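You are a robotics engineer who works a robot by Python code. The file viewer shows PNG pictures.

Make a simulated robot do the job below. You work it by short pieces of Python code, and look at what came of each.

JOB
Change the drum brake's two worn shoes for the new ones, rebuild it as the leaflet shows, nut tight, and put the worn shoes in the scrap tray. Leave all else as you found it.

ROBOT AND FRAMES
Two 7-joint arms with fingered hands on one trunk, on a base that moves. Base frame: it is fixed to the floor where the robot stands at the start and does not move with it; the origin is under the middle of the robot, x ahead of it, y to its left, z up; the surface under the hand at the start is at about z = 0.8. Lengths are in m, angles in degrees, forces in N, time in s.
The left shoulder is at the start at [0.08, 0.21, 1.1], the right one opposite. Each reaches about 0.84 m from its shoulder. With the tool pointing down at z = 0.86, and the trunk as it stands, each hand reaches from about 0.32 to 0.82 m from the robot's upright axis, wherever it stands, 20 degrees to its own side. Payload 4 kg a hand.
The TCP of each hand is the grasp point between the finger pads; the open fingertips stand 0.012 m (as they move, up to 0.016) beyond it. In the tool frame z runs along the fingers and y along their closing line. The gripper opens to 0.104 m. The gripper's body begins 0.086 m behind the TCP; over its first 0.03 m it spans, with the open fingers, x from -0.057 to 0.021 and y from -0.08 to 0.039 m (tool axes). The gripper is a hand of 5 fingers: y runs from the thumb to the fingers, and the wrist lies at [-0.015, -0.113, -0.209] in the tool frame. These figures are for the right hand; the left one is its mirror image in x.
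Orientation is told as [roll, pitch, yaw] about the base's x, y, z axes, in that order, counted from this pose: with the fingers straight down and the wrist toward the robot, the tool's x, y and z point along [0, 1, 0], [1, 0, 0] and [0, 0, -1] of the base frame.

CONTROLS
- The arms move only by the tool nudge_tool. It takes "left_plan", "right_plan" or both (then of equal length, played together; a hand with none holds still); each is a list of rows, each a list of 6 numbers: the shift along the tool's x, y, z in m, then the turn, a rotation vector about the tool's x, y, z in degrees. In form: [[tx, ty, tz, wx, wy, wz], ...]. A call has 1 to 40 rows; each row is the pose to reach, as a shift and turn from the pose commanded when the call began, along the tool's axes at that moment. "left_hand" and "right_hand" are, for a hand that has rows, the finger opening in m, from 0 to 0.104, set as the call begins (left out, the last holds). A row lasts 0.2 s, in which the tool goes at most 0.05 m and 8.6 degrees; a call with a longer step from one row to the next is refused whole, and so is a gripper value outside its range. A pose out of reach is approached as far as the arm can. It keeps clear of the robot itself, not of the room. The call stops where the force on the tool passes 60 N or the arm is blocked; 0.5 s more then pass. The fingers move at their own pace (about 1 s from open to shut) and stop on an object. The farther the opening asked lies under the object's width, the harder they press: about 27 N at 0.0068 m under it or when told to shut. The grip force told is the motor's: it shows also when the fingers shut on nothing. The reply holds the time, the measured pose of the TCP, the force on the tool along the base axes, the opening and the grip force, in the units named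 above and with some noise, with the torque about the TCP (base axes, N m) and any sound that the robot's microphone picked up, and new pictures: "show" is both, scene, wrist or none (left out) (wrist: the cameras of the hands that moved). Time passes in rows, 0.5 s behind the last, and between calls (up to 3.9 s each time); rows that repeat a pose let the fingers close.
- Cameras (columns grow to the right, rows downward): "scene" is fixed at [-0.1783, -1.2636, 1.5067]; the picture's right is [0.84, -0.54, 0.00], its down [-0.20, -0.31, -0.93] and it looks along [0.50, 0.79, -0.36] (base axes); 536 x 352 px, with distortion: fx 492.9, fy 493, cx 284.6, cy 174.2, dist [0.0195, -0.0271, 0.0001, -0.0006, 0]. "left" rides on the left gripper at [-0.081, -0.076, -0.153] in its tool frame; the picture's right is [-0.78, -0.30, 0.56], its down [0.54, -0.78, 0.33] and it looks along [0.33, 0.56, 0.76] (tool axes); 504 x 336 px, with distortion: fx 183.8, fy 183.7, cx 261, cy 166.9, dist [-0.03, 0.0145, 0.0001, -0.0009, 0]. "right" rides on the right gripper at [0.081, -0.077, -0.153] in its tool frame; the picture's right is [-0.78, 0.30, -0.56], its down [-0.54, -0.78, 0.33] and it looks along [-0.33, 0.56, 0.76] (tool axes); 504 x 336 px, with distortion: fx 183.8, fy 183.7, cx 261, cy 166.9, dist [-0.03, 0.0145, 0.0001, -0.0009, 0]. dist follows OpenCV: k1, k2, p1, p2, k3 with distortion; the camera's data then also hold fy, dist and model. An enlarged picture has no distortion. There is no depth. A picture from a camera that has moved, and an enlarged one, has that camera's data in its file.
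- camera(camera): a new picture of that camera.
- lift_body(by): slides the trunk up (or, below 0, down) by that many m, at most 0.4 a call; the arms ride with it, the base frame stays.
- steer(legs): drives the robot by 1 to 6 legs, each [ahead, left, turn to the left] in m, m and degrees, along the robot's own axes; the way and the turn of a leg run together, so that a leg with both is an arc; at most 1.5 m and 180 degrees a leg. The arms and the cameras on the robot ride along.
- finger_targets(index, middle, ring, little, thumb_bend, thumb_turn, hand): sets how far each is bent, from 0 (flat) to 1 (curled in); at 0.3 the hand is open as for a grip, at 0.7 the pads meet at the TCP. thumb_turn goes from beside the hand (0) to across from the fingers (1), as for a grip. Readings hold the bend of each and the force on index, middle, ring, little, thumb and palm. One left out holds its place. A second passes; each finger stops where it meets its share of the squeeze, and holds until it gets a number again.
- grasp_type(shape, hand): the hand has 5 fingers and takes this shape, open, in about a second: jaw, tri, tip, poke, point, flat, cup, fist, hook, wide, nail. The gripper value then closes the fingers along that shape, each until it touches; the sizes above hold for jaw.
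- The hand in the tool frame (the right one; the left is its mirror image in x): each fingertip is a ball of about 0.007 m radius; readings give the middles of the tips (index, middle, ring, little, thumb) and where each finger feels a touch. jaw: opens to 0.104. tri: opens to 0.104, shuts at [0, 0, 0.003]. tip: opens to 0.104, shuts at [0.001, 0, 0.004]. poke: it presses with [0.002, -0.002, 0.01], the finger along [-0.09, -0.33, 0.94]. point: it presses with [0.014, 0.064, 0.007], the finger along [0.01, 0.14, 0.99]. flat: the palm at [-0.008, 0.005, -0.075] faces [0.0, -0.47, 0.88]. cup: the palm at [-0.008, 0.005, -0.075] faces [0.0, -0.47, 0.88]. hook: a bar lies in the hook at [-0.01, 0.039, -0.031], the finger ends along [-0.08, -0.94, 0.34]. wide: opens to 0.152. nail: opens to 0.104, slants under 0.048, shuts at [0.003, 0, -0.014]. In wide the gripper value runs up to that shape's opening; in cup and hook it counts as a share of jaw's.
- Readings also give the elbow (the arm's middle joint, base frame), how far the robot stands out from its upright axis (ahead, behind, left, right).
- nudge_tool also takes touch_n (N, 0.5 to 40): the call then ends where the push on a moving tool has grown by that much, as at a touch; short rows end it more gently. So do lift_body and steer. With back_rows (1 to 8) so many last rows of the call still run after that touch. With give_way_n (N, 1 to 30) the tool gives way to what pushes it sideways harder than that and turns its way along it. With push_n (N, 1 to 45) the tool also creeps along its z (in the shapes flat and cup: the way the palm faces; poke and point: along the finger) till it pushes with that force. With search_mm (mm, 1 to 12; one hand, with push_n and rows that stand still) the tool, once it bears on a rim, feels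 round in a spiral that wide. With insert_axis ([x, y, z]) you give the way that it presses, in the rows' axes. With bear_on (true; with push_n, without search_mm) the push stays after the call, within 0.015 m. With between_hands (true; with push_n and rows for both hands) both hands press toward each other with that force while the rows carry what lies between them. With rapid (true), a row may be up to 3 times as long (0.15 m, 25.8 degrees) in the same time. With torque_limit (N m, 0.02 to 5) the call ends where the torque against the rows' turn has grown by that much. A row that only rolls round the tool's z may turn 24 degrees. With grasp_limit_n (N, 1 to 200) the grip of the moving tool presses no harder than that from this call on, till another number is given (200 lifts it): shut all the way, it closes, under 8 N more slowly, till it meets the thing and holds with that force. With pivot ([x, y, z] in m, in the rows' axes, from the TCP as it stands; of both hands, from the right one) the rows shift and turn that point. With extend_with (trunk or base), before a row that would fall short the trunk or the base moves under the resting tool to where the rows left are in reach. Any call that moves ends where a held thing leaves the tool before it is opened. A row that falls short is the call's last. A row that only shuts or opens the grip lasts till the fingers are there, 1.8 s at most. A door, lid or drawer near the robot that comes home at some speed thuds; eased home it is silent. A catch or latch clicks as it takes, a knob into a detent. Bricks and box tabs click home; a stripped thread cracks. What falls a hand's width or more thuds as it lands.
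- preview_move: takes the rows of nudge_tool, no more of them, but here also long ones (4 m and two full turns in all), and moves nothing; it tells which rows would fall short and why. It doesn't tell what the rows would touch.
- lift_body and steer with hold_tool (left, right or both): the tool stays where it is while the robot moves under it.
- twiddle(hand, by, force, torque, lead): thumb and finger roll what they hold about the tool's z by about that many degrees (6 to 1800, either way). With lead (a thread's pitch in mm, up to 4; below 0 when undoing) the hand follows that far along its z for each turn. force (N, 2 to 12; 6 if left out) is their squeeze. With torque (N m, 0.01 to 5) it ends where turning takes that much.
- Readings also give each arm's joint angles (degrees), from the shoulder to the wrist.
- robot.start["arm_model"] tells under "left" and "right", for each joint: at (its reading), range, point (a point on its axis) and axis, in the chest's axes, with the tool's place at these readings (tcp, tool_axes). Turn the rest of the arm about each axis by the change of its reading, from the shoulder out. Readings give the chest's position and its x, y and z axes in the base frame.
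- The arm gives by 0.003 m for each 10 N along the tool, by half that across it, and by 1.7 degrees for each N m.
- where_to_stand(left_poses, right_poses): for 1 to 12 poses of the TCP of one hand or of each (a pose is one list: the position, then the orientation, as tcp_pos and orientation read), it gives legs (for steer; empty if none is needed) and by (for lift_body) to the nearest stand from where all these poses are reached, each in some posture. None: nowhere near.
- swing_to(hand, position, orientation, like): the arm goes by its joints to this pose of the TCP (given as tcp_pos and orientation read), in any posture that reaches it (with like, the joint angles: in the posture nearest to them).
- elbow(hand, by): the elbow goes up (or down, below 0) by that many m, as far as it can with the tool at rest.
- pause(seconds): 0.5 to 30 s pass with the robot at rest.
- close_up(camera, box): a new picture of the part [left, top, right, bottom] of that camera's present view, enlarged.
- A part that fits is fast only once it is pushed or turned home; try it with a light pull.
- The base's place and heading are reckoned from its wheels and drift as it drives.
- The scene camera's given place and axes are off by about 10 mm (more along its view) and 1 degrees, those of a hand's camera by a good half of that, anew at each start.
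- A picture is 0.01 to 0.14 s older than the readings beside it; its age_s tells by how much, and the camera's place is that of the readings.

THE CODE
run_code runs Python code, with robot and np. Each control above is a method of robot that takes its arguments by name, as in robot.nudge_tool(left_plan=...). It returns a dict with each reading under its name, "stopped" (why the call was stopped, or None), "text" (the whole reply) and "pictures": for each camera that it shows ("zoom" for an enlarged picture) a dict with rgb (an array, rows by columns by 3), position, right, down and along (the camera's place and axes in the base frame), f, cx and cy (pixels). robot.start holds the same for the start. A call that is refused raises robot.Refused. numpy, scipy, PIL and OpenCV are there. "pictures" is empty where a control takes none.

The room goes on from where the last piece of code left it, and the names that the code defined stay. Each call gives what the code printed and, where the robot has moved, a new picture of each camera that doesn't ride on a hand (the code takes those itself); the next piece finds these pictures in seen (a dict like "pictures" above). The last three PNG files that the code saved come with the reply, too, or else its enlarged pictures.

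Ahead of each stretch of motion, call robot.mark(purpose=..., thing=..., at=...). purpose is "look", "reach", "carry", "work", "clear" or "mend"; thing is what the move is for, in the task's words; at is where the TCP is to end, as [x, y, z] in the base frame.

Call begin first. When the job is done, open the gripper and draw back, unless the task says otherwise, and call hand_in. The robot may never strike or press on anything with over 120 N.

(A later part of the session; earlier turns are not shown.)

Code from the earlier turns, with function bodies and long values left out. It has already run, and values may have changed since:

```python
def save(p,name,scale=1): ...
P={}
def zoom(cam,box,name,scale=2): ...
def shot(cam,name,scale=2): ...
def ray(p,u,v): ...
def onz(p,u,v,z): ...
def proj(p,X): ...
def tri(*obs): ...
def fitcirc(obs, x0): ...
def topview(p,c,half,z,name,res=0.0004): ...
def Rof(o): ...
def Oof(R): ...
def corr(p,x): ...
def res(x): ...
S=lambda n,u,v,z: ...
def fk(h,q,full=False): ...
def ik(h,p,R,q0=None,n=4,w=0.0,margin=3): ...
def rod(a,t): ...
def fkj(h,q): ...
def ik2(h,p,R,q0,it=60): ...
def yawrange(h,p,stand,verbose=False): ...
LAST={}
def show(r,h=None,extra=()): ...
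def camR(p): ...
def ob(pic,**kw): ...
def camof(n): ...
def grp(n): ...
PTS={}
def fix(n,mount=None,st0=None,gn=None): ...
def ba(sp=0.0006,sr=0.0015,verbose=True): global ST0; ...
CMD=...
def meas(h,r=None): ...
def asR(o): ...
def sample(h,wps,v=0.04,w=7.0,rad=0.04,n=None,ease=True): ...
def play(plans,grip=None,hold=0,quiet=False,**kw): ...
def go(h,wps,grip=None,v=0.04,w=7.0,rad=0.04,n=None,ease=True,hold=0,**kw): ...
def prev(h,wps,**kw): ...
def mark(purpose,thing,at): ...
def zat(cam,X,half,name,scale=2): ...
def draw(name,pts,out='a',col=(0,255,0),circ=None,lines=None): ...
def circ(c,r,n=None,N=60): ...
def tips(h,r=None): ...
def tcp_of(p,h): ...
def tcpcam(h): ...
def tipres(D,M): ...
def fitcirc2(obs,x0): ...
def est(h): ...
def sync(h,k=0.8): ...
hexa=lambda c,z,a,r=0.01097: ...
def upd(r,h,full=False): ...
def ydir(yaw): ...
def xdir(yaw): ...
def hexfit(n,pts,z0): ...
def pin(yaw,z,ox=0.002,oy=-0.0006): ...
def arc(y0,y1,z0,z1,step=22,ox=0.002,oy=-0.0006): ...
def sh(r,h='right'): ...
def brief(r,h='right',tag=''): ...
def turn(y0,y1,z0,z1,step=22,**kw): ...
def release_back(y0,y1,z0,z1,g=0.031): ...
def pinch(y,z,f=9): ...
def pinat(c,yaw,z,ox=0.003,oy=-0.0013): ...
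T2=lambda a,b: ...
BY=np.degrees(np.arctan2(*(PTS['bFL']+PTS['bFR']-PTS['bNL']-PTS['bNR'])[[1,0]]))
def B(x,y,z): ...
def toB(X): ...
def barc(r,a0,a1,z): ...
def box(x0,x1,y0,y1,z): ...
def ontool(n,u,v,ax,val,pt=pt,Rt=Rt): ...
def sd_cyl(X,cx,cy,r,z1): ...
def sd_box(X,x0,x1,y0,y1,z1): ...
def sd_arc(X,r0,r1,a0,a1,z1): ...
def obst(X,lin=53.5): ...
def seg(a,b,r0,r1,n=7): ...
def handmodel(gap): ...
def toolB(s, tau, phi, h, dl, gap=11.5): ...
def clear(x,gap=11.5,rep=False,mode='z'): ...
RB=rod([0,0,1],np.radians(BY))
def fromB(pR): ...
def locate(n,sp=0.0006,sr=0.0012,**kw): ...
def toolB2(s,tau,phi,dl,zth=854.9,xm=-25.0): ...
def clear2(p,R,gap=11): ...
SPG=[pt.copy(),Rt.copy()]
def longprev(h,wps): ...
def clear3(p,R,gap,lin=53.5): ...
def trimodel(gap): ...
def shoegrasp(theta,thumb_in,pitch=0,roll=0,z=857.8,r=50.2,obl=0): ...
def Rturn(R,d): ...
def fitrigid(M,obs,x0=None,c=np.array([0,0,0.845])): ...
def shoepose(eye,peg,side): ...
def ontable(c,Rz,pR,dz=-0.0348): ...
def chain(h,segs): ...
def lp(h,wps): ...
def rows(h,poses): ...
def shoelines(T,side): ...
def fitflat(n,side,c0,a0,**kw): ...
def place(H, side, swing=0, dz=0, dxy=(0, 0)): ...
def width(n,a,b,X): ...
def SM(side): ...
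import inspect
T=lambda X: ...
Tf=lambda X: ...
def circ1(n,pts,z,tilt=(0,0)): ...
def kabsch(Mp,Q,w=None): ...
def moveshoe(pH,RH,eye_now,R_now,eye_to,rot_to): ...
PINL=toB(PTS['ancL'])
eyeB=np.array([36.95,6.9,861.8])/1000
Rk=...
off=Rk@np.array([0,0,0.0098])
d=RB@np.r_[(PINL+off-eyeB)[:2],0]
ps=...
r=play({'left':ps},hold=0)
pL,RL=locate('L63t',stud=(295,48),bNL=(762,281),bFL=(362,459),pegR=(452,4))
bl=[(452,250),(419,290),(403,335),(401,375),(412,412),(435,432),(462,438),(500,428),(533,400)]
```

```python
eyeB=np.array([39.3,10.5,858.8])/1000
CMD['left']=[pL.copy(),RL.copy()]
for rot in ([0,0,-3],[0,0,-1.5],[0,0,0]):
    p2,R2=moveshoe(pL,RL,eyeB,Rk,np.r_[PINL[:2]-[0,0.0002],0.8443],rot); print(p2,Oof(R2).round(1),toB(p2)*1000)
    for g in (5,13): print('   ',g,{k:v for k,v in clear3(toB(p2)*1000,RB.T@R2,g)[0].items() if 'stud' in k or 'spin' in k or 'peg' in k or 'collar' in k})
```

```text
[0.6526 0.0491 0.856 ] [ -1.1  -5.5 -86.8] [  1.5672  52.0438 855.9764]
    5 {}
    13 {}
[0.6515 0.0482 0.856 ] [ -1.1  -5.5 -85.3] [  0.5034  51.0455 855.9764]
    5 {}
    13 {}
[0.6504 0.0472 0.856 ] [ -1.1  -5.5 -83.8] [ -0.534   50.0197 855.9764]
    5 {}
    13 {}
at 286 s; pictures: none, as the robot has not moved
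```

```python
ps=[]
for z,rot in ((0.8575,[1.1,1.2,-5.7]),(0.855,[0.9,1.0,-5.2]),(0.852,[0.7,0.7,-4.3]),(0.849,[0.4,0.4,-3.2]),(0.8465,[0.2,0.2,-2.2]),(0.845,[0,0,-1.3]),(0.8445,[0,0,-0.5]),(0.8444,[0,0,0.0])):
    ps.append(moveshoe(pL,RL,eyeB,Rk,np.r_[PINL[:2]-[0,0.0002],z],rot))
mark('work','new brake shoe (left) onto its anchor pin',ps[-1][0])
r=play({'left':ps},touch_n=5); sh(r,'left')
zoom('left',[215,140,345,280],'L64t')
zat('right',B(0,0.0,0.86),42,'R64a')
```

```text
t 286.6 stopped: stopped in row 1 (right hand): the held thing left the tool; the commanded pose is now the measured one
  left pos [0.6554, 0.05, 0.874] ori [-2.3, -4.3, -89.6] F [-0.1, -0.2, -1.5] M [0.02, 0.03, -0.04] gap 0.0053 grip 19.5 ff [9.3, 8.7, 0.1, 0.0, 17.7, 0.0]
  + left_touch [[-0.0082, 0.003, 0.0043], [0.0104, 0.0058, 0.0031], None, None, [0.0012, -0.0049, 0.0013]]
  + left joints allow a turn about the tool's z of [140.0, -200.0]
  + heard thud
  + stopped in row 1 (right hand) the held thing left the tool; the commanded pose is now the measured one
    meas-cmd mm [0. 0. 0.] deg [0. 0. 0.] q [22.2, 62.9, -65.7, 87.5, 84.7, -76.9, -33.3] chest z 1.1049
    tips [-0.0077, 0.0065, 0.0035] [0.0009, -0.0106, 0.0016] touch [[-0.0082, 0.003, 0.0043], [0.0104, 0.0058, 0.0031], None, None, [0.0012, -0.0049, 0.0013]] meanF None
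at 287 s; pictures: scene, L64t.png, R64a.png
```

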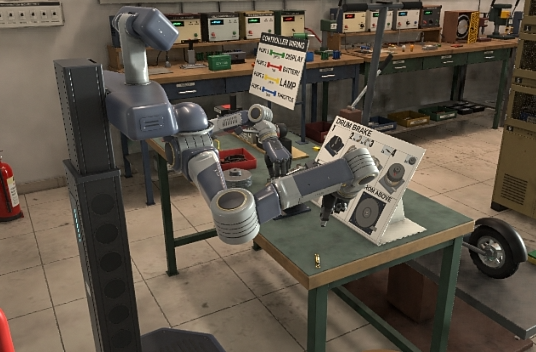

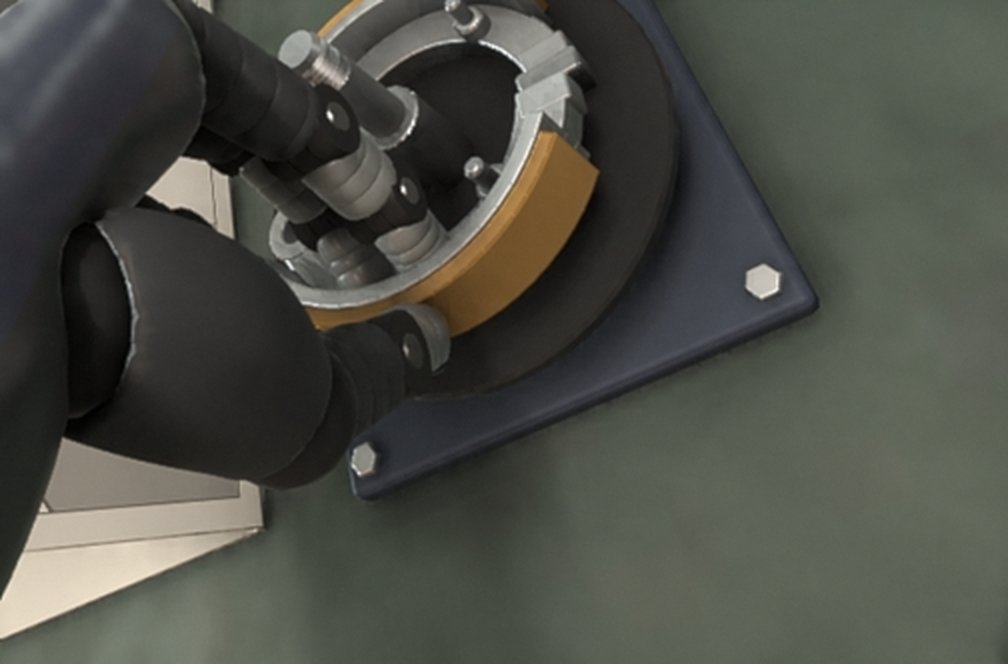

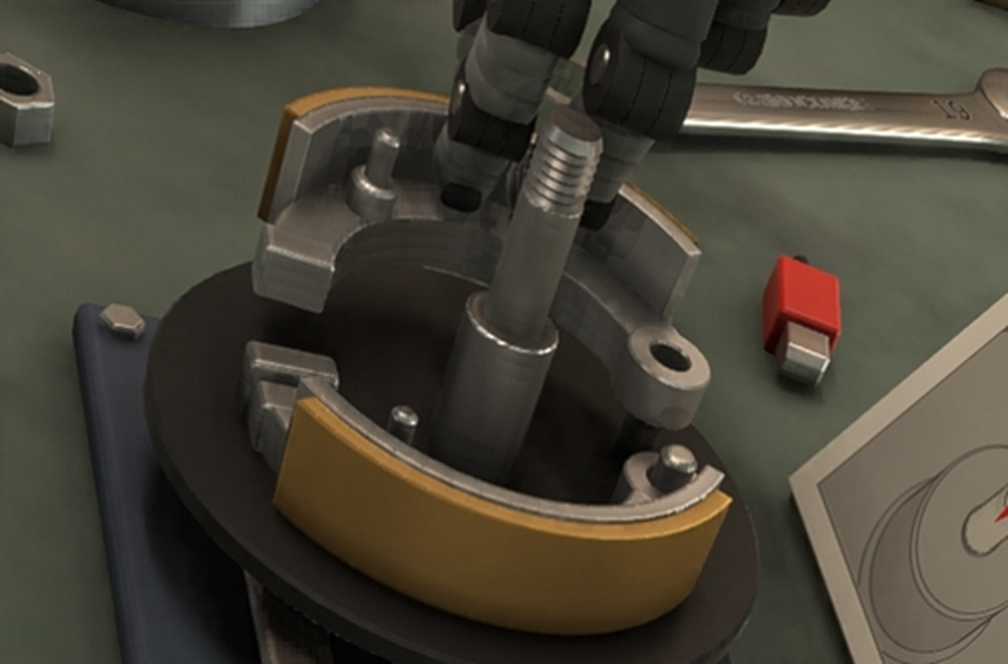

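```python
print({k:v for k,v in LAST.items() if k.startswith('right')})
zoom('scene',[288,235,348,275],'S64')
shot('right','R64w')
```

```text
{'right_tcp_pos': [0.5567, -0.3345, 0.9202], 'right_orientation': [15.2, -1.5, 56.4], 'right_force': [0.6, 0.5, -0.3], 'right_moment': [0.01, -0.03, 0.01], 'right_finger_gap': 0.0001, 'right_grasp_force': 4.9, 'right_shape': 'tip', 'right_bend': [0.67, 0.93, 0.95, 0.96, 0.7, 1.0], 'right_finger forces': [0.0, 0.0, 0.0, 0.0, 0.1, 0.0], 'right_fingertips': [[0.001, 0.0072, 0.005], [-0.0079, -0.0043, -0.0474], [-0.0254, -0.0065, -0.0552], [-0.0353, -0.0081, -0.0621], [0.0, -0.0057, 0.0031]], 'right_joint angles': [91.7, 80.2, -75.6, 79.5, 119.1, -98.8, -58.6], 'right_elbow': [0.2597, -0.4166, 1.0458], "right joints allow a turn about the tool's z of": [90.0, -60.0], 'right_touch': [[0.0007, 0.0037, 0.0058], None, None, None, [0.0014, -0.0042, 0.0056]], 'right_mean force': [-0.04, -0.03, 0.0]}
at 287 s; pictures: S64.png, R64w.png
```

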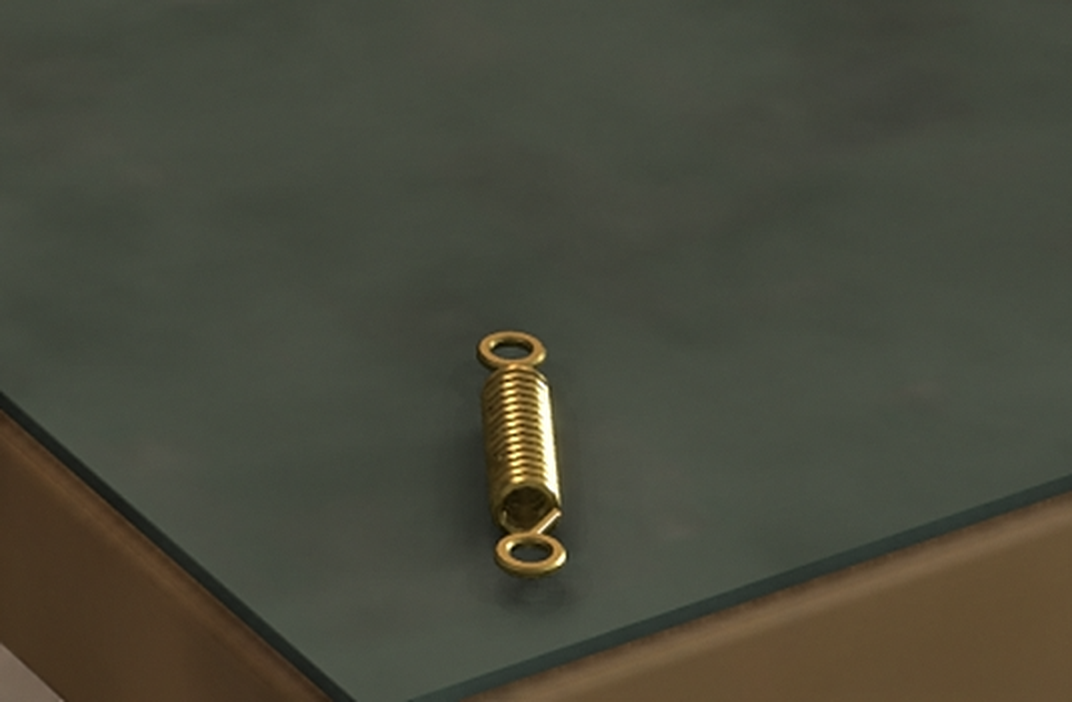

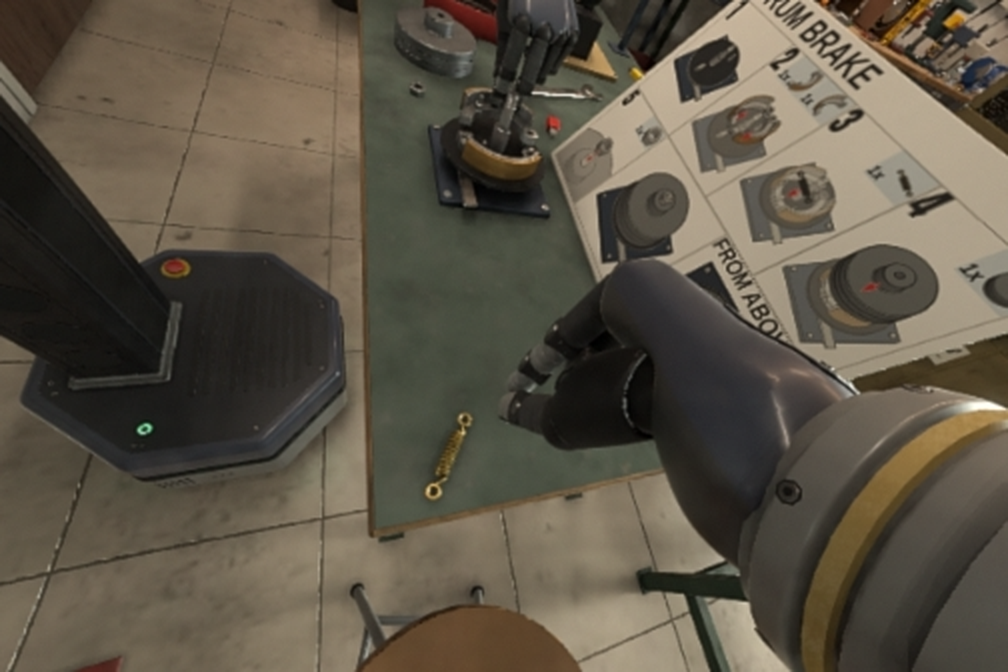

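```python
pL,RL=locate('L64t',stud=(296,48),bNL=(763,282),bFL=(362,460),pegR=(452,4))
CMD['left']=[pL.copy(),RL.copy()]
Rk2=rod([0,0,1],np.radians(0.4))@Rk
eyeB=np.array([39.2,10.8,858.6])/1000
ps=[]
for z,rot in ((0.8573,[1.1,1.2,-5.3]),(0.855,[0.9,1.0,-4.9]),(0.852,[0.7,0.7,-4.1]),(0.849,[0.4,0.4,-3.1]),(0.8465,[0.2,0.2,-2.2]),(0.845,[0,0,-1.3]),(0.8445,[0,0,-0.5]),(0.8444,[0,0,0.0])):
    ps.append(moveshoe(pL,RL,eyeB,Rk2,np.r_[PINL[:2]-[0,0.0002],z],rot))
mark('work','new brake shoe (left) onto its anchor pin',ps[-1][0])
r=play({'left':ps},touch_n=5); sh(r,'left')
zoom('left',[215,140,345,280],'L65t')
zat('right',B(0,0.0,0.86),42,'R65a')
zoom('scene',[288,235,348,275],'S65')
```

```text
locate L64t tcp [0.6553 0.0498 0.872 ] [ -2.33  -4.25 -89.54] res [ 0.3  2.6  0.  -0.5  3.2 -1.  -2.  -0.9]
t 288.5 stopped: None
  left pos [0.6511, 0.0475, 0.8573] ori [-1.4, -5.5, -84.4] F [-0.3, -0.5, -0.1] M [-0.01, 0.01, -0.01] gap 0.0054 grip 20.3 ff [9.4, 9.1, 0.0, 0.1, 17.6, 0.0]
  + left_touch [[-0.0073, 0.0033, 0.0038], [0.0104, 0.0062, 0.0037], None, None, [0.0004, -0.005, 0.0021]]
  + left joints allow a turn about the tool's z of [150.0, -180.0]
    meas-cmd mm [0.1 0.6 1.1] deg [-0.02  0.23 -0.19] q [24.7, 58.9, -67.8, 92.1, 78.6, -72.7, -28.2] chest z 1.1049
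    tips [-0.0077, 0.0065, 0.0035] [0.0009, -0.0106, 0.0016] touch [[-0.0073, 0.0033, 0.0038], [0.0104, 0.0062, 0.0037], None, None, [0.0004, -0.005, 0.0021]] meanF None
at 288 s; pictures: scene, L65t.png, R65a.png, S65.png
```

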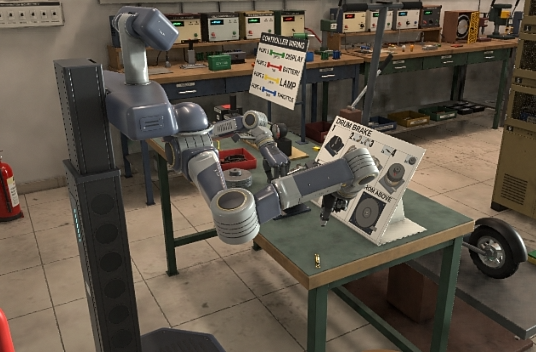

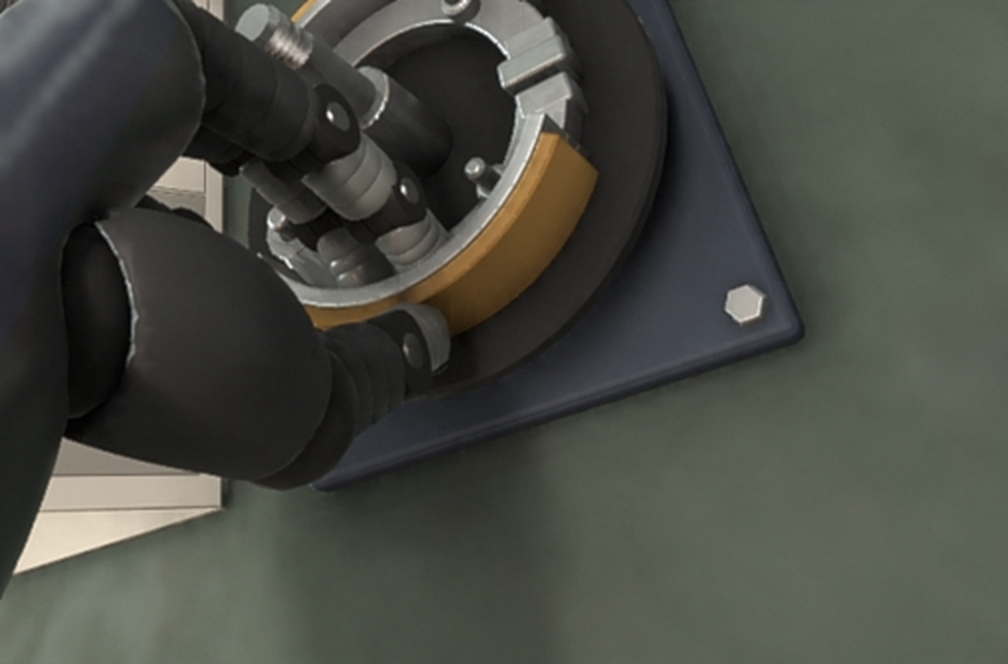

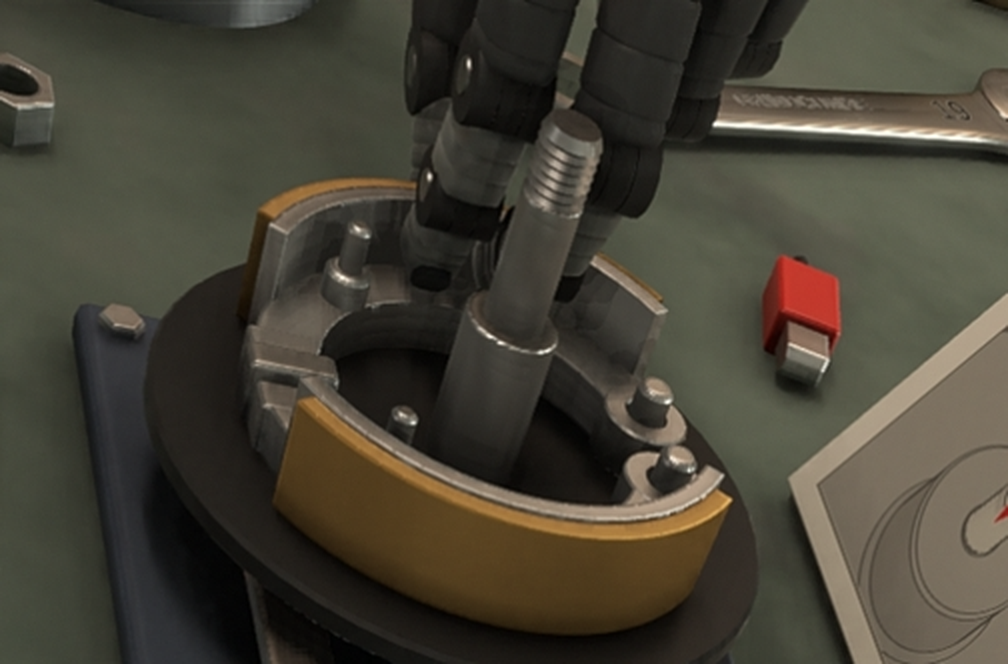

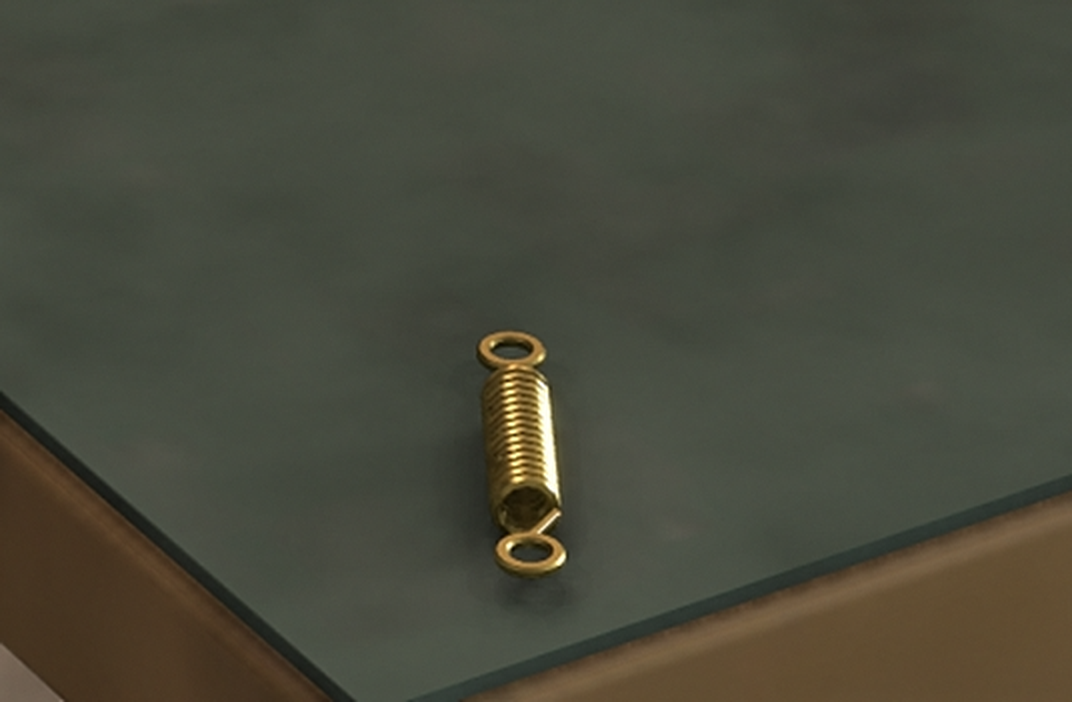

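```python
pR_,RR_=locate('R65a',stud=(574,124),bNL=(123,318),ancR=(679,457),ancL=(656,387),pegR=(405,413),leaf=(790,479))
pL,RL=locate('L65t',stud=(253,22),bNL=(745,303),ancL=(274,218))
pg,e=tri((fix('L65t'),475,166),(fix('R65a'),358,229)); print('pegL',toB(pg)*1000,e, 'orig',toB(PTS['pegL'])*1000)
print('pegR',toB(onz(fix('R65a'),405,413,0.8589))*1000, toB(PTS['pegR'])*1000)
zat('left',B(-0.04,0.0,0.846),16,'L65e')
```

```text
locate R65a tcp [ 0.5575 -0.3364  0.9181] [15.13 -1.61 56.35] res [ 0.4 -0.7 -1.4 -1.4  0.4 -2.1  0.3 -0.1  2.3  1.7 -2.3  2. ]
locate L65t tcp [0.6518 0.047  0.8553] [ -1.34  -5.37 -84.39] res [-1.8  1.   0.7  0.5  2.6 -1.2]
pegL [-25.0077  28.943  858.8333] [0.0, 0.0] orig [-24.9137  28.9453 859.0055]
pegR [-25.1481 -28.4801 858.9   ] [-24.8654 -29.1329 859.1064]
at 288 s; pictures: L65e.png
```

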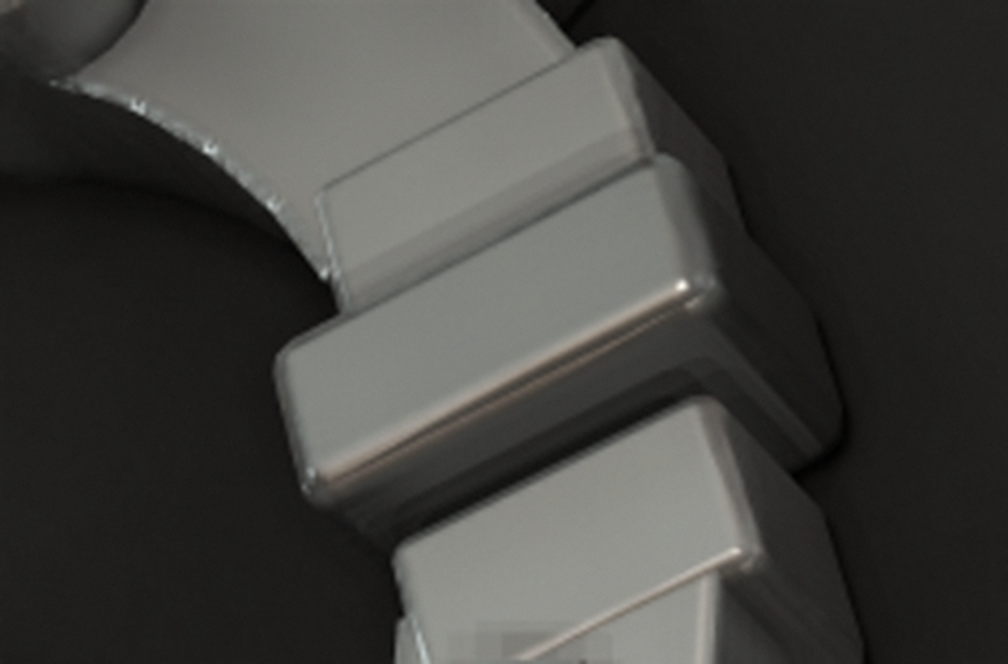

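```python
zoom('right',[190,200,262,256],'R65s')
print(P['R65s']['f'],SPG[0],Oof(SPG[1]))
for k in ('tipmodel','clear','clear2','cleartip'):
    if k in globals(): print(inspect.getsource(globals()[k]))
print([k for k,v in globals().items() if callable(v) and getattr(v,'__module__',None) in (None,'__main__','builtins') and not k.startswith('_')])
```

```text
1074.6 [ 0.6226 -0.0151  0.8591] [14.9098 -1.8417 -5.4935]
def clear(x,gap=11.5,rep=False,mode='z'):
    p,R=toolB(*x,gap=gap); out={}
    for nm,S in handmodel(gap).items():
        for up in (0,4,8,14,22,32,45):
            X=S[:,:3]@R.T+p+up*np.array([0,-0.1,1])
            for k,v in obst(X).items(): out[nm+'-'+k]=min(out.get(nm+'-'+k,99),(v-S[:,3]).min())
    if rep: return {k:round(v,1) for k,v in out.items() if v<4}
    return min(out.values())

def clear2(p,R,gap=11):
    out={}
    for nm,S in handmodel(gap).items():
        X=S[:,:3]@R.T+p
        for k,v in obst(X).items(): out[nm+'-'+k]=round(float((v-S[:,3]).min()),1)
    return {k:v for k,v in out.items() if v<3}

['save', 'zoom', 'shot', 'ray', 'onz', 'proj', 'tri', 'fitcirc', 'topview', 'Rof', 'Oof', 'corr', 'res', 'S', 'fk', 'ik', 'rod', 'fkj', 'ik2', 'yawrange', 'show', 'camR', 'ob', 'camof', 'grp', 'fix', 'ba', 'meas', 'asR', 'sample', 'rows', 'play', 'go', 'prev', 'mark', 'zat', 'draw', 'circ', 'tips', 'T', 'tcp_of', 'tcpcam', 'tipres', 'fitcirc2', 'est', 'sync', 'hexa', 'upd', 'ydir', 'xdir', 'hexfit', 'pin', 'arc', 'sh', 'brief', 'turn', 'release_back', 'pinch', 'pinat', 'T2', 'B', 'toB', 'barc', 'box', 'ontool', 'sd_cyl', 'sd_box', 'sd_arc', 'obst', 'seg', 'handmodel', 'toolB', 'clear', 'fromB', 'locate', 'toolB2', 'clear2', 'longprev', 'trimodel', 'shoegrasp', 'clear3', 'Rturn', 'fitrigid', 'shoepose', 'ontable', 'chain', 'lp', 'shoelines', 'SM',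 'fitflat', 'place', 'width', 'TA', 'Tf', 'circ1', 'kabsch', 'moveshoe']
at 288 s; pictures: R65s.png
```

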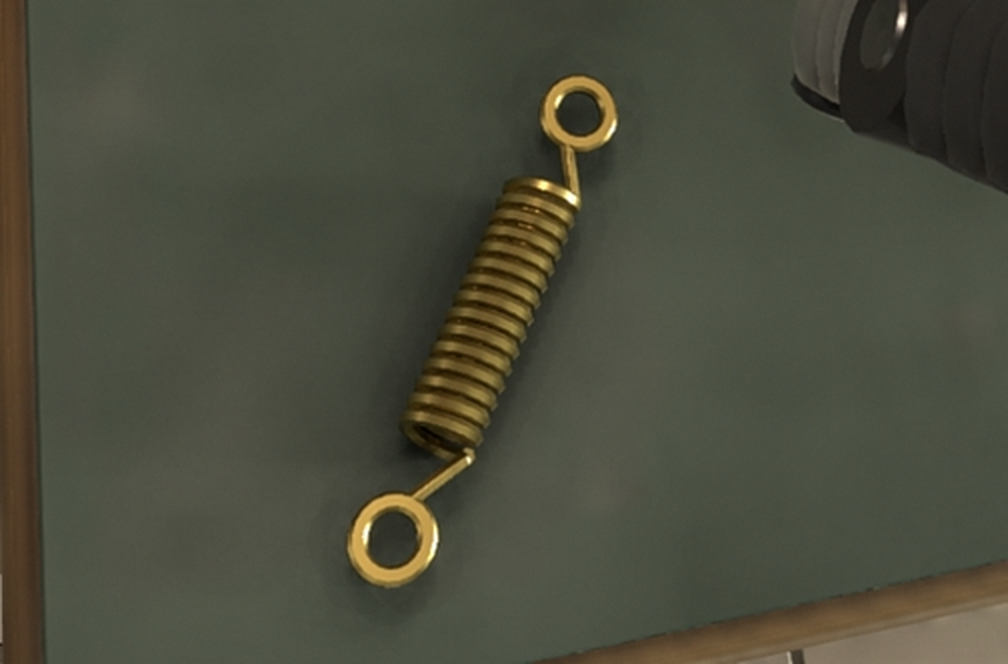

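```python
e1,er1=tri((fix('R65s'),579,113),(fix('S65'),511,350)); e2,er2=tri((fix('R65s'),393,540),(fix('S65'),530,553))
print(e1,er1,e2,er2,np.linalg.norm(e1-e2))
for z in (0.803,0.805,0.807):
    a=onz(fix('R65s'),579,113,z); b=onz(fix('R65s'),393,540,z); print(z,a,b,np.linalg.norm(a-b),np.degrees(np.arctan2(*(a-b)[1::-1])))
z=0.805
def al(u,v):
    q=onz(fix('R65s'),u,v,z); ax=(a-b)/np.linalg.norm(a-b); c=(a+b)/2; d=q-c; return (1000*np.array([d@ax,d@np.cross([0,0,1],ax)])).round(1)
a=onz(fix('R65s'),579,113,z); b=onz(fix('R65s'),393,540,z)
print([al(*x) for x in((503,190),(581,203),(400,425),(485,440),(347,540),(439,540),(366,540),(420,540))])
print([n for n in P if n[0]=='R'])
```

```text
[ 0.5562 -0.3141  0.8054] [0.0001, 0.0001] [ 0.5237 -0.362   0.8052] [0.0001, 0.0001] 0.05783648382856222
0.803 [ 0.5569 -0.3135  0.803 ] [ 0.5242 -0.3618  0.803 ] 0.058354864018515314 55.85566356494081
0.805 [ 0.5564 -0.314   0.805 ] [ 0.5238 -0.362   0.805 ] 0.0579474504037353 55.85566356494073
0.807 [ 0.5558 -0.3146  0.807 ] [ 0.5235 -0.3622  0.807 ] 0.05754003678895522 55.855663564940734
[array([15.1,  5.2]), array([17.8, -5.1]), array([-16.7,   4.9]), array([-14.4,  -5.6]), array([-30.9,   5.1]), array([-27. ,  -5.1]), array([-30.1,   3. ]), array([-27.8,  -3. ])]
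['R0', 'R0s', 'R0n', 'R0r', 'R0f', 'R0a', 'R1f', 'R1', 'R1s', 'R1n', 'R2f', 'R_tmp', 'R2', 'R2s', 'R2b', 'R2t', 'R3b', 'R3t', 'R4t', 'R5t', 'R6b', 'R6t', 'R7t', 'R8t', 'R8b', 'R9t', 'R10t', 'R11t', 'R12t', 'R13t', 'R14t', 'R15t', 'R16t', 'R17t', 'R18t', 'R19n', 'R20b', 'R21b', 'R22b', 'R23b', 'R24s', 'R25t', 'R26t', 'R27t', 'R28t', 'R29t', 'R30t', 'R31b', 'R31t', 'R33b', 'R35b', 'R39b', 'R40b', 'R42b', 'R43b', 'R49b', 'R49t', 'R50b', 'R50z', 'R51b', 'R52b', 'R53b', 'R54b', 'R55b', 'R55a', 'R56a', 'R58a', 'R60a', 'R61a', 'R61b', 'R61c', 'R62b', 'R62a', 'R62c', 'R63b', 'R63a', 'R64a', 'R64w', 'R65a', 'R65s']
at 288 s; pictures: none, as the robot has not moved
```

```python
e1=np.r_[0.5563,-0.3141,0.8050]; e2=np.r_[0.5238,-0.3620,0.8050]
cS=(e1+e2)/2; aS=np.degrees(np.arctan2(*(e1-e2)[1::-1]))
cB=B(-0.025,0,0.8515)
print('SPG in brake',toB(SPG[0])*1000,Oof(RB.T@SPG[1]),clear2(toB(SPG[0])*1000,RB.T@SPG[1],11))
for s_,tau,phi,dl in ((13.5,15,1.84,-2.6),(13.5,15,-1,-2.6),(13.5,15,0,0),(13,15,0,0),(13,12,0,0),(14,12,0,0),(13,18,0,0)):
    p,R=toolB2(s_,tau,phi,dl,zth=855.4); print(s_,tau,phi,dl,p.round(1),Oof(R).round(1),clear2(p,R,11))
Dz=rod([0,0,1],np.radians(aS-(90+BY)))
pG=cS+Dz@(SPG[0]-cB); RG=Dz@SPG[1]; print(pG,Oof(RG))
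print(lp('right',[(pG+[0,0,0.05],RG),(pG,RG)]))
print(lp('right',[(pG+[0,0,0.05],RG),(pG,RG),(pG+[0,0,0.1],RG),((0.59,-0.15,0.95),SPG[1]),(SPG[0]+[0,0,0.05],SPG[1]),SPG]))
print(lp('left',[(pL+[0,0.003,0.05],RL),((0.635,0.17,0.93),Rof([0,0,-65]))]))
print(BY)
```

```text
SPG in brake [-25.2433 -13.6215 859.0571] [14.9098 -1.8417 -2.6156] {'index-spindle': 0.7, 'index-stud': 2.4, 'thumb-rim': 0.4}
13.5 15 1.84 -2.6 [-25.1 -14.7 859.2] [15.  -1.8 -2.6] {'index-spindle': 1.6, 'thumb-rim': -0.7}
13.5 15 -1 -2.6 [-24.9 -14.7 858.5] [15.   1.  -2.6] {'index-spindle': 1.1, 'thumb-rim': -0.7}
13.5 15 0 0 [-24.9 -14.7 858.8] [15.  0.  0.] {'index-spindle': 0.7, 'index-stud': 2.3, 'thumb-rim': -1.4}
13 15 0 0 [-24.9 -14.2 858.8] [15.  0.  0.] {'index-spindle': 0.3, 'index-stud': 1.8, 'thumb-rim': -0.9}
13 12 0 0 [-24.9 -14.  858.8] [12.  0.  0.] {'index-spindle': -0.2, 'index-stud': 1.2, 'thumb-rim': -0.7}
14 12 0 0 [-24.9 -15.  858.8] [12.  0.  0.] {'index-spindle': 0.5, 'index-stud': 2.2, 'thumb-rim': -1.7}
13 18 0 0 [-24.9 -14.4 858.7] [18.  0.  0.] {'index-spindle': 0.7, 'index-stud': 2.5, 'thumb-rim': -1.1}
[ 0.5322 -0.3492  0.8126] [ 14.9098  -1.8417 -36.7724]
every row is in reach
every row is in reach
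every row is in reach
-2.8778839413312607
at 288 s; pictures: scene
```

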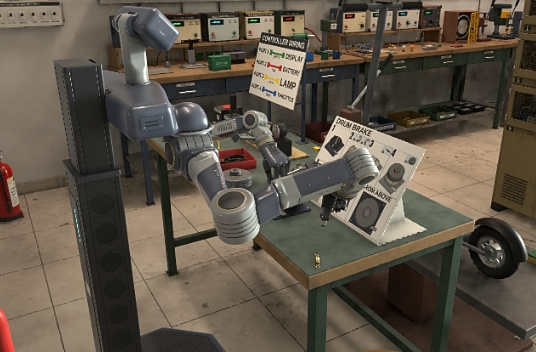

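```python
CMD['left']=[pL.copy(),RL.copy()]
WL=(np.array([0.632,0.17,0.93]),Rof([0,0,-65]))
mark('clear','new brake shoe (left)',WL[0])
ps=[(pL,RL)]*2+sample('left',[(pL+[0,0.0005,0.028],RL),(pL+[0,0.02,0.062],RL),WL],v=0.03,rad=0.012)
r=play({'left':ps},{'left':0.0135}); sh(r,'left')
zat('right',B(0,0.0,0.86),42,'R66a')
zat('left',B(0,0.0,0.86),50,'L66a')
```

```text
t 291.4 stopped: None
  left pos [0.6289, 0.1712, 0.932] ori [0.0, -0.3, -65.0] F [0.0, 0.0, -0.5] M [-0.02, -0.01, 0.03] gap 0.0146 grip 0.0 ff [0.0, 0.1, 0.0, 0.0, 0.0, 0.0]
  + left joints allow a turn about the tool's z of [170.0, -160.0]
    meas-cmd mm [-3.1  1.2  2. ] deg [-0.27 -0.13  0.  ] q [44.1, 65.3, -61.9, 111.3, 79.0, -86.3, -7.5] chest z 1.1058
    tips [-0.0091, 0.0134, 0.0036] [0.0, -0.0146, 0.0032] touch None meanF None
at 291 s; pictures: scene, R66a.png, L66a.png
```

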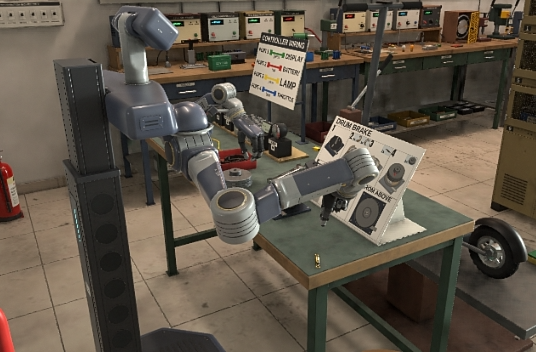

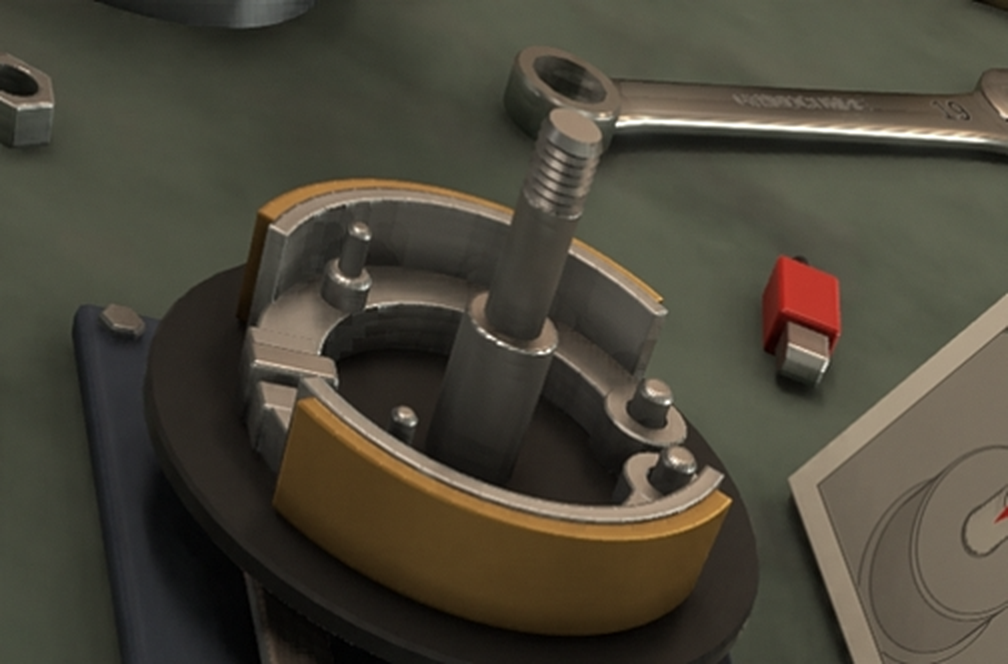

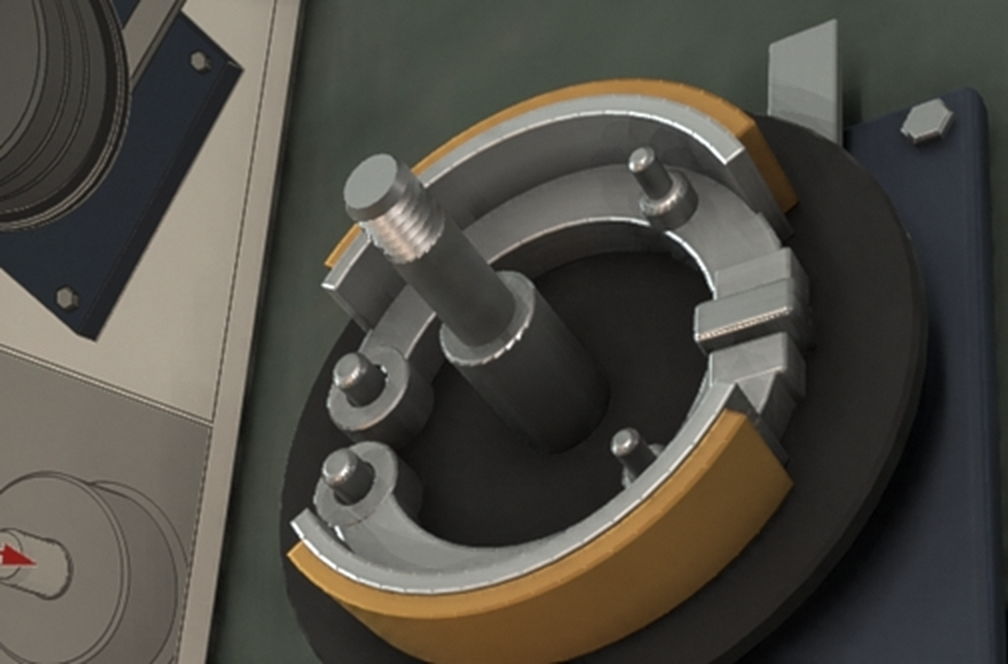

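```python
pR_,RR_=locate('R66a',stud=(574,124),bNL=(123,318),ancR=(679,457),ancL=(656,387),leaf=(790,479))
pL,RL=locate('L66a',stud=(370,181),bNR=(925,117),ancL=(339,463),ancR=(348,367))
CMD['left']=[pL.copy(),RL.copy()]; CMD['right']=[pR_.copy(),RR_.copy()]
PL2,e=tri((fix('L66a'),624,440),(fix('R66a'),358,229)); print('pegL',toB(PL2)*1000,e)
PR2,e=tri((fix('L66a'),641,157),(fix('R66a'),405,413)); print('pegR',toB(PR2)*1000,e)
pG=cS+Dz@(SPG[0]-cB)-0.0005*RG[:,1]; RG=Rof([14.5,-0.5,-36.8])
mark('mend','spring (pick it up again)',pG)
wps=[(pG+[0.004,0.003,0.06],Rturn(RG,12)),(pG+[0,0,0.02],RG)]
r=go('right',wps,grip=0.024,v=0.03,w=8,rad=0.02); sh(r)
zoom('right',[215,150,305,250],'R67t')
zoom('scene',[288,235,348,275],'S67')
```

```text
locate R66a tcp [ 0.5574 -0.3361  0.9182] [15.13 -1.59 56.34] res [ 0.9 -0.2 -1.  -0.9  0.9 -1.8  0.7  0.3 -1.9  2.1]
locate L66a tcp [0.6295 0.1709 0.9299] [ -0.    -0.2  -64.96] res [ 0.4 -1.6  2.3 -0.  -2.3  1.9 -0.3  0.8]
pegL [-24.9428  29.1621 858.8781] [0.0002, 0.0002]
pegR [-25.3434 -28.4475 858.9762] [0.0001, 0.0001]
t 294.6 stopped: None
  right pos [0.533, -0.3466, 0.8331] ori [14.5, -0.7, -36.9] F [-0.2, -0.6, -0.3] M [0.0, -0.01, -0.01] gap 0.0251 grip 0.0 ff [0.0, 0.1, 0.1, 0.0, 0.0, 0.1]
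  + right joints allow a turn about the tool's z of [40.0, -210.0]
    meas-cmd mm [1.2 2.3 0.6] deg [-0.12 -0.16 -0.1 ] q [106.8, 16.0, -49.3, 123.7, 34.6, -96.1, 2.5] chest z 1.1041
    tips [0.0, 0.0197, 0.0038] [-0.0001, -0.0204, 0.0034] touch None meanF None
at 295 s; pictures: scene, R67t.png, S67.png
```

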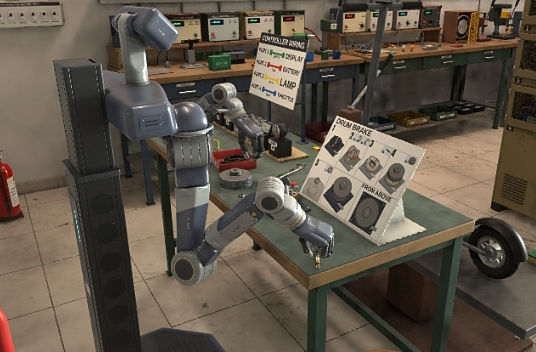

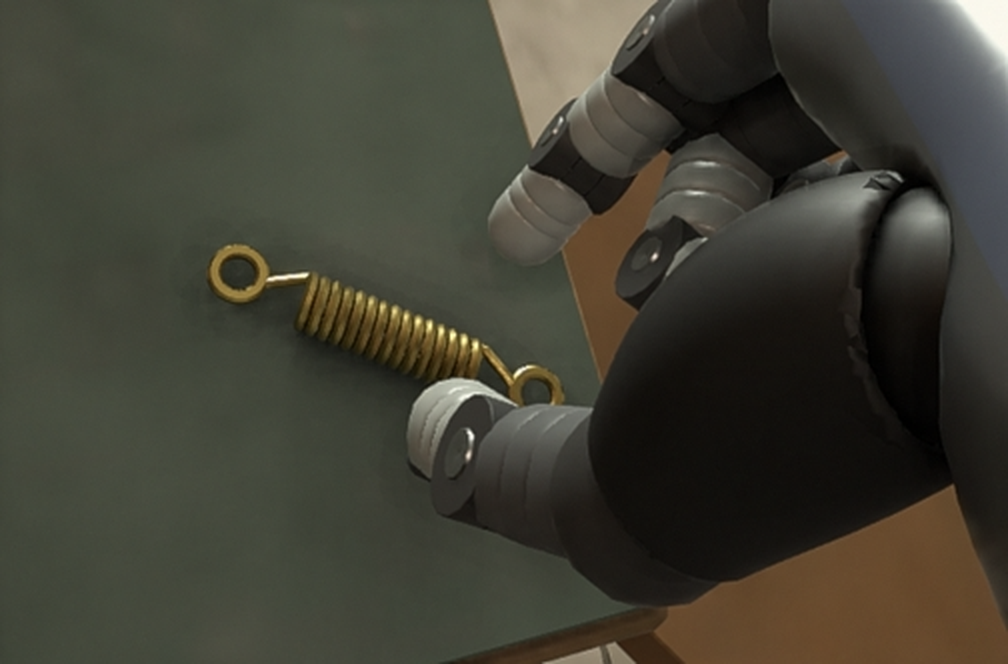

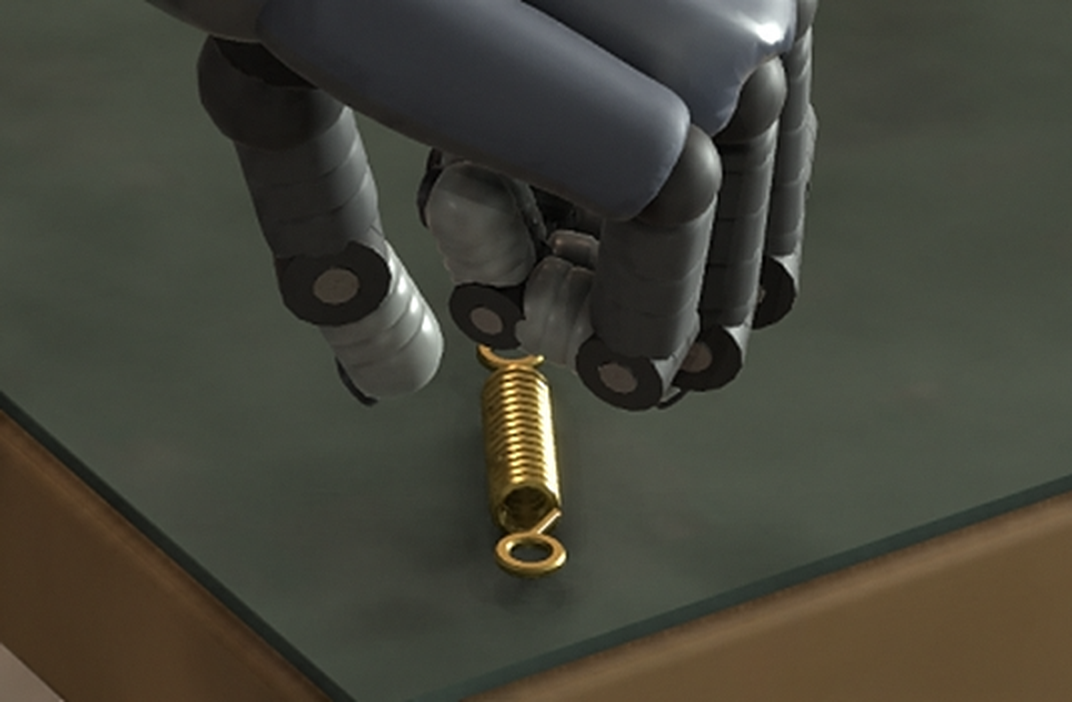

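```python
PTS['se1']=e1; PTS['se2']=e2
pR_,RR_=locate('R67t',se1=(238,273),se2=(536,391))
print('elbow',LAST['right_elbow'],'target',pG)
CMD['right']=[pR_.copy(),RR_.copy()]
ps=[(pG+[0,0,z],RG) for z in(0.015,0.010,0.006,0.003,0.0015,0.0003,-0.0007,-0.0015,-0.0022,-0.003)]
r=play({'right':ps},touch_n=2.0); sh(r)
zoom('right',[215,150,305,250],'R68t')
zoom('scene',[288,235,348,275],'S68')
print(LAST['right_elbow'])
```

```text
locate R67t tcp [ 0.5316 -0.3479  0.8333] [ 14.51  -0.73 -36.97] res [-0.  -1.1  0.4  1.6]
elbow [0.2534, -0.1843, 0.8144] target [ 0.5318 -0.3489  0.8125]
t 296.9 stopped: stopped in row 9 (right hand): the force on the tool changed by as much as was asked; the commanded pose now lies on the row's line, as far along as the tool got
  right pos [0.5324, -0.3489, 0.8133] ori [14.5, -0.4, -36.9] F [-0.9, 0.3, -0.9] M [-0.01, 0.0, 0.01] gap 0.0253 grip 0.1 ff [0.0, 0.1, 0.0, 0.0, 0.0, 0.0]
  + right joints allow a turn about the tool's z of [50.0, -200.0]
  + stopped in row 9 (right hand) the force on the tool changed by as much as was asked; the commanded pose now lies on the row's line, as far along as the tool got
    meas-cmd mm [0. 0. 0.] deg [ 0.06  0.08 -0.1 ] q [95.5, 9.6, -35.9, 121.8, 30.1, -95.2, -4.8] chest z 1.1037
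    tips [0.0, 0.0197, 0.0038] [-0.0001, -0.0204, 0.0034] touch None meanF None
[0.2733, -0.1537, 0.8084]
at 297 s; pictures: scene, R68t.png, S68.png
```

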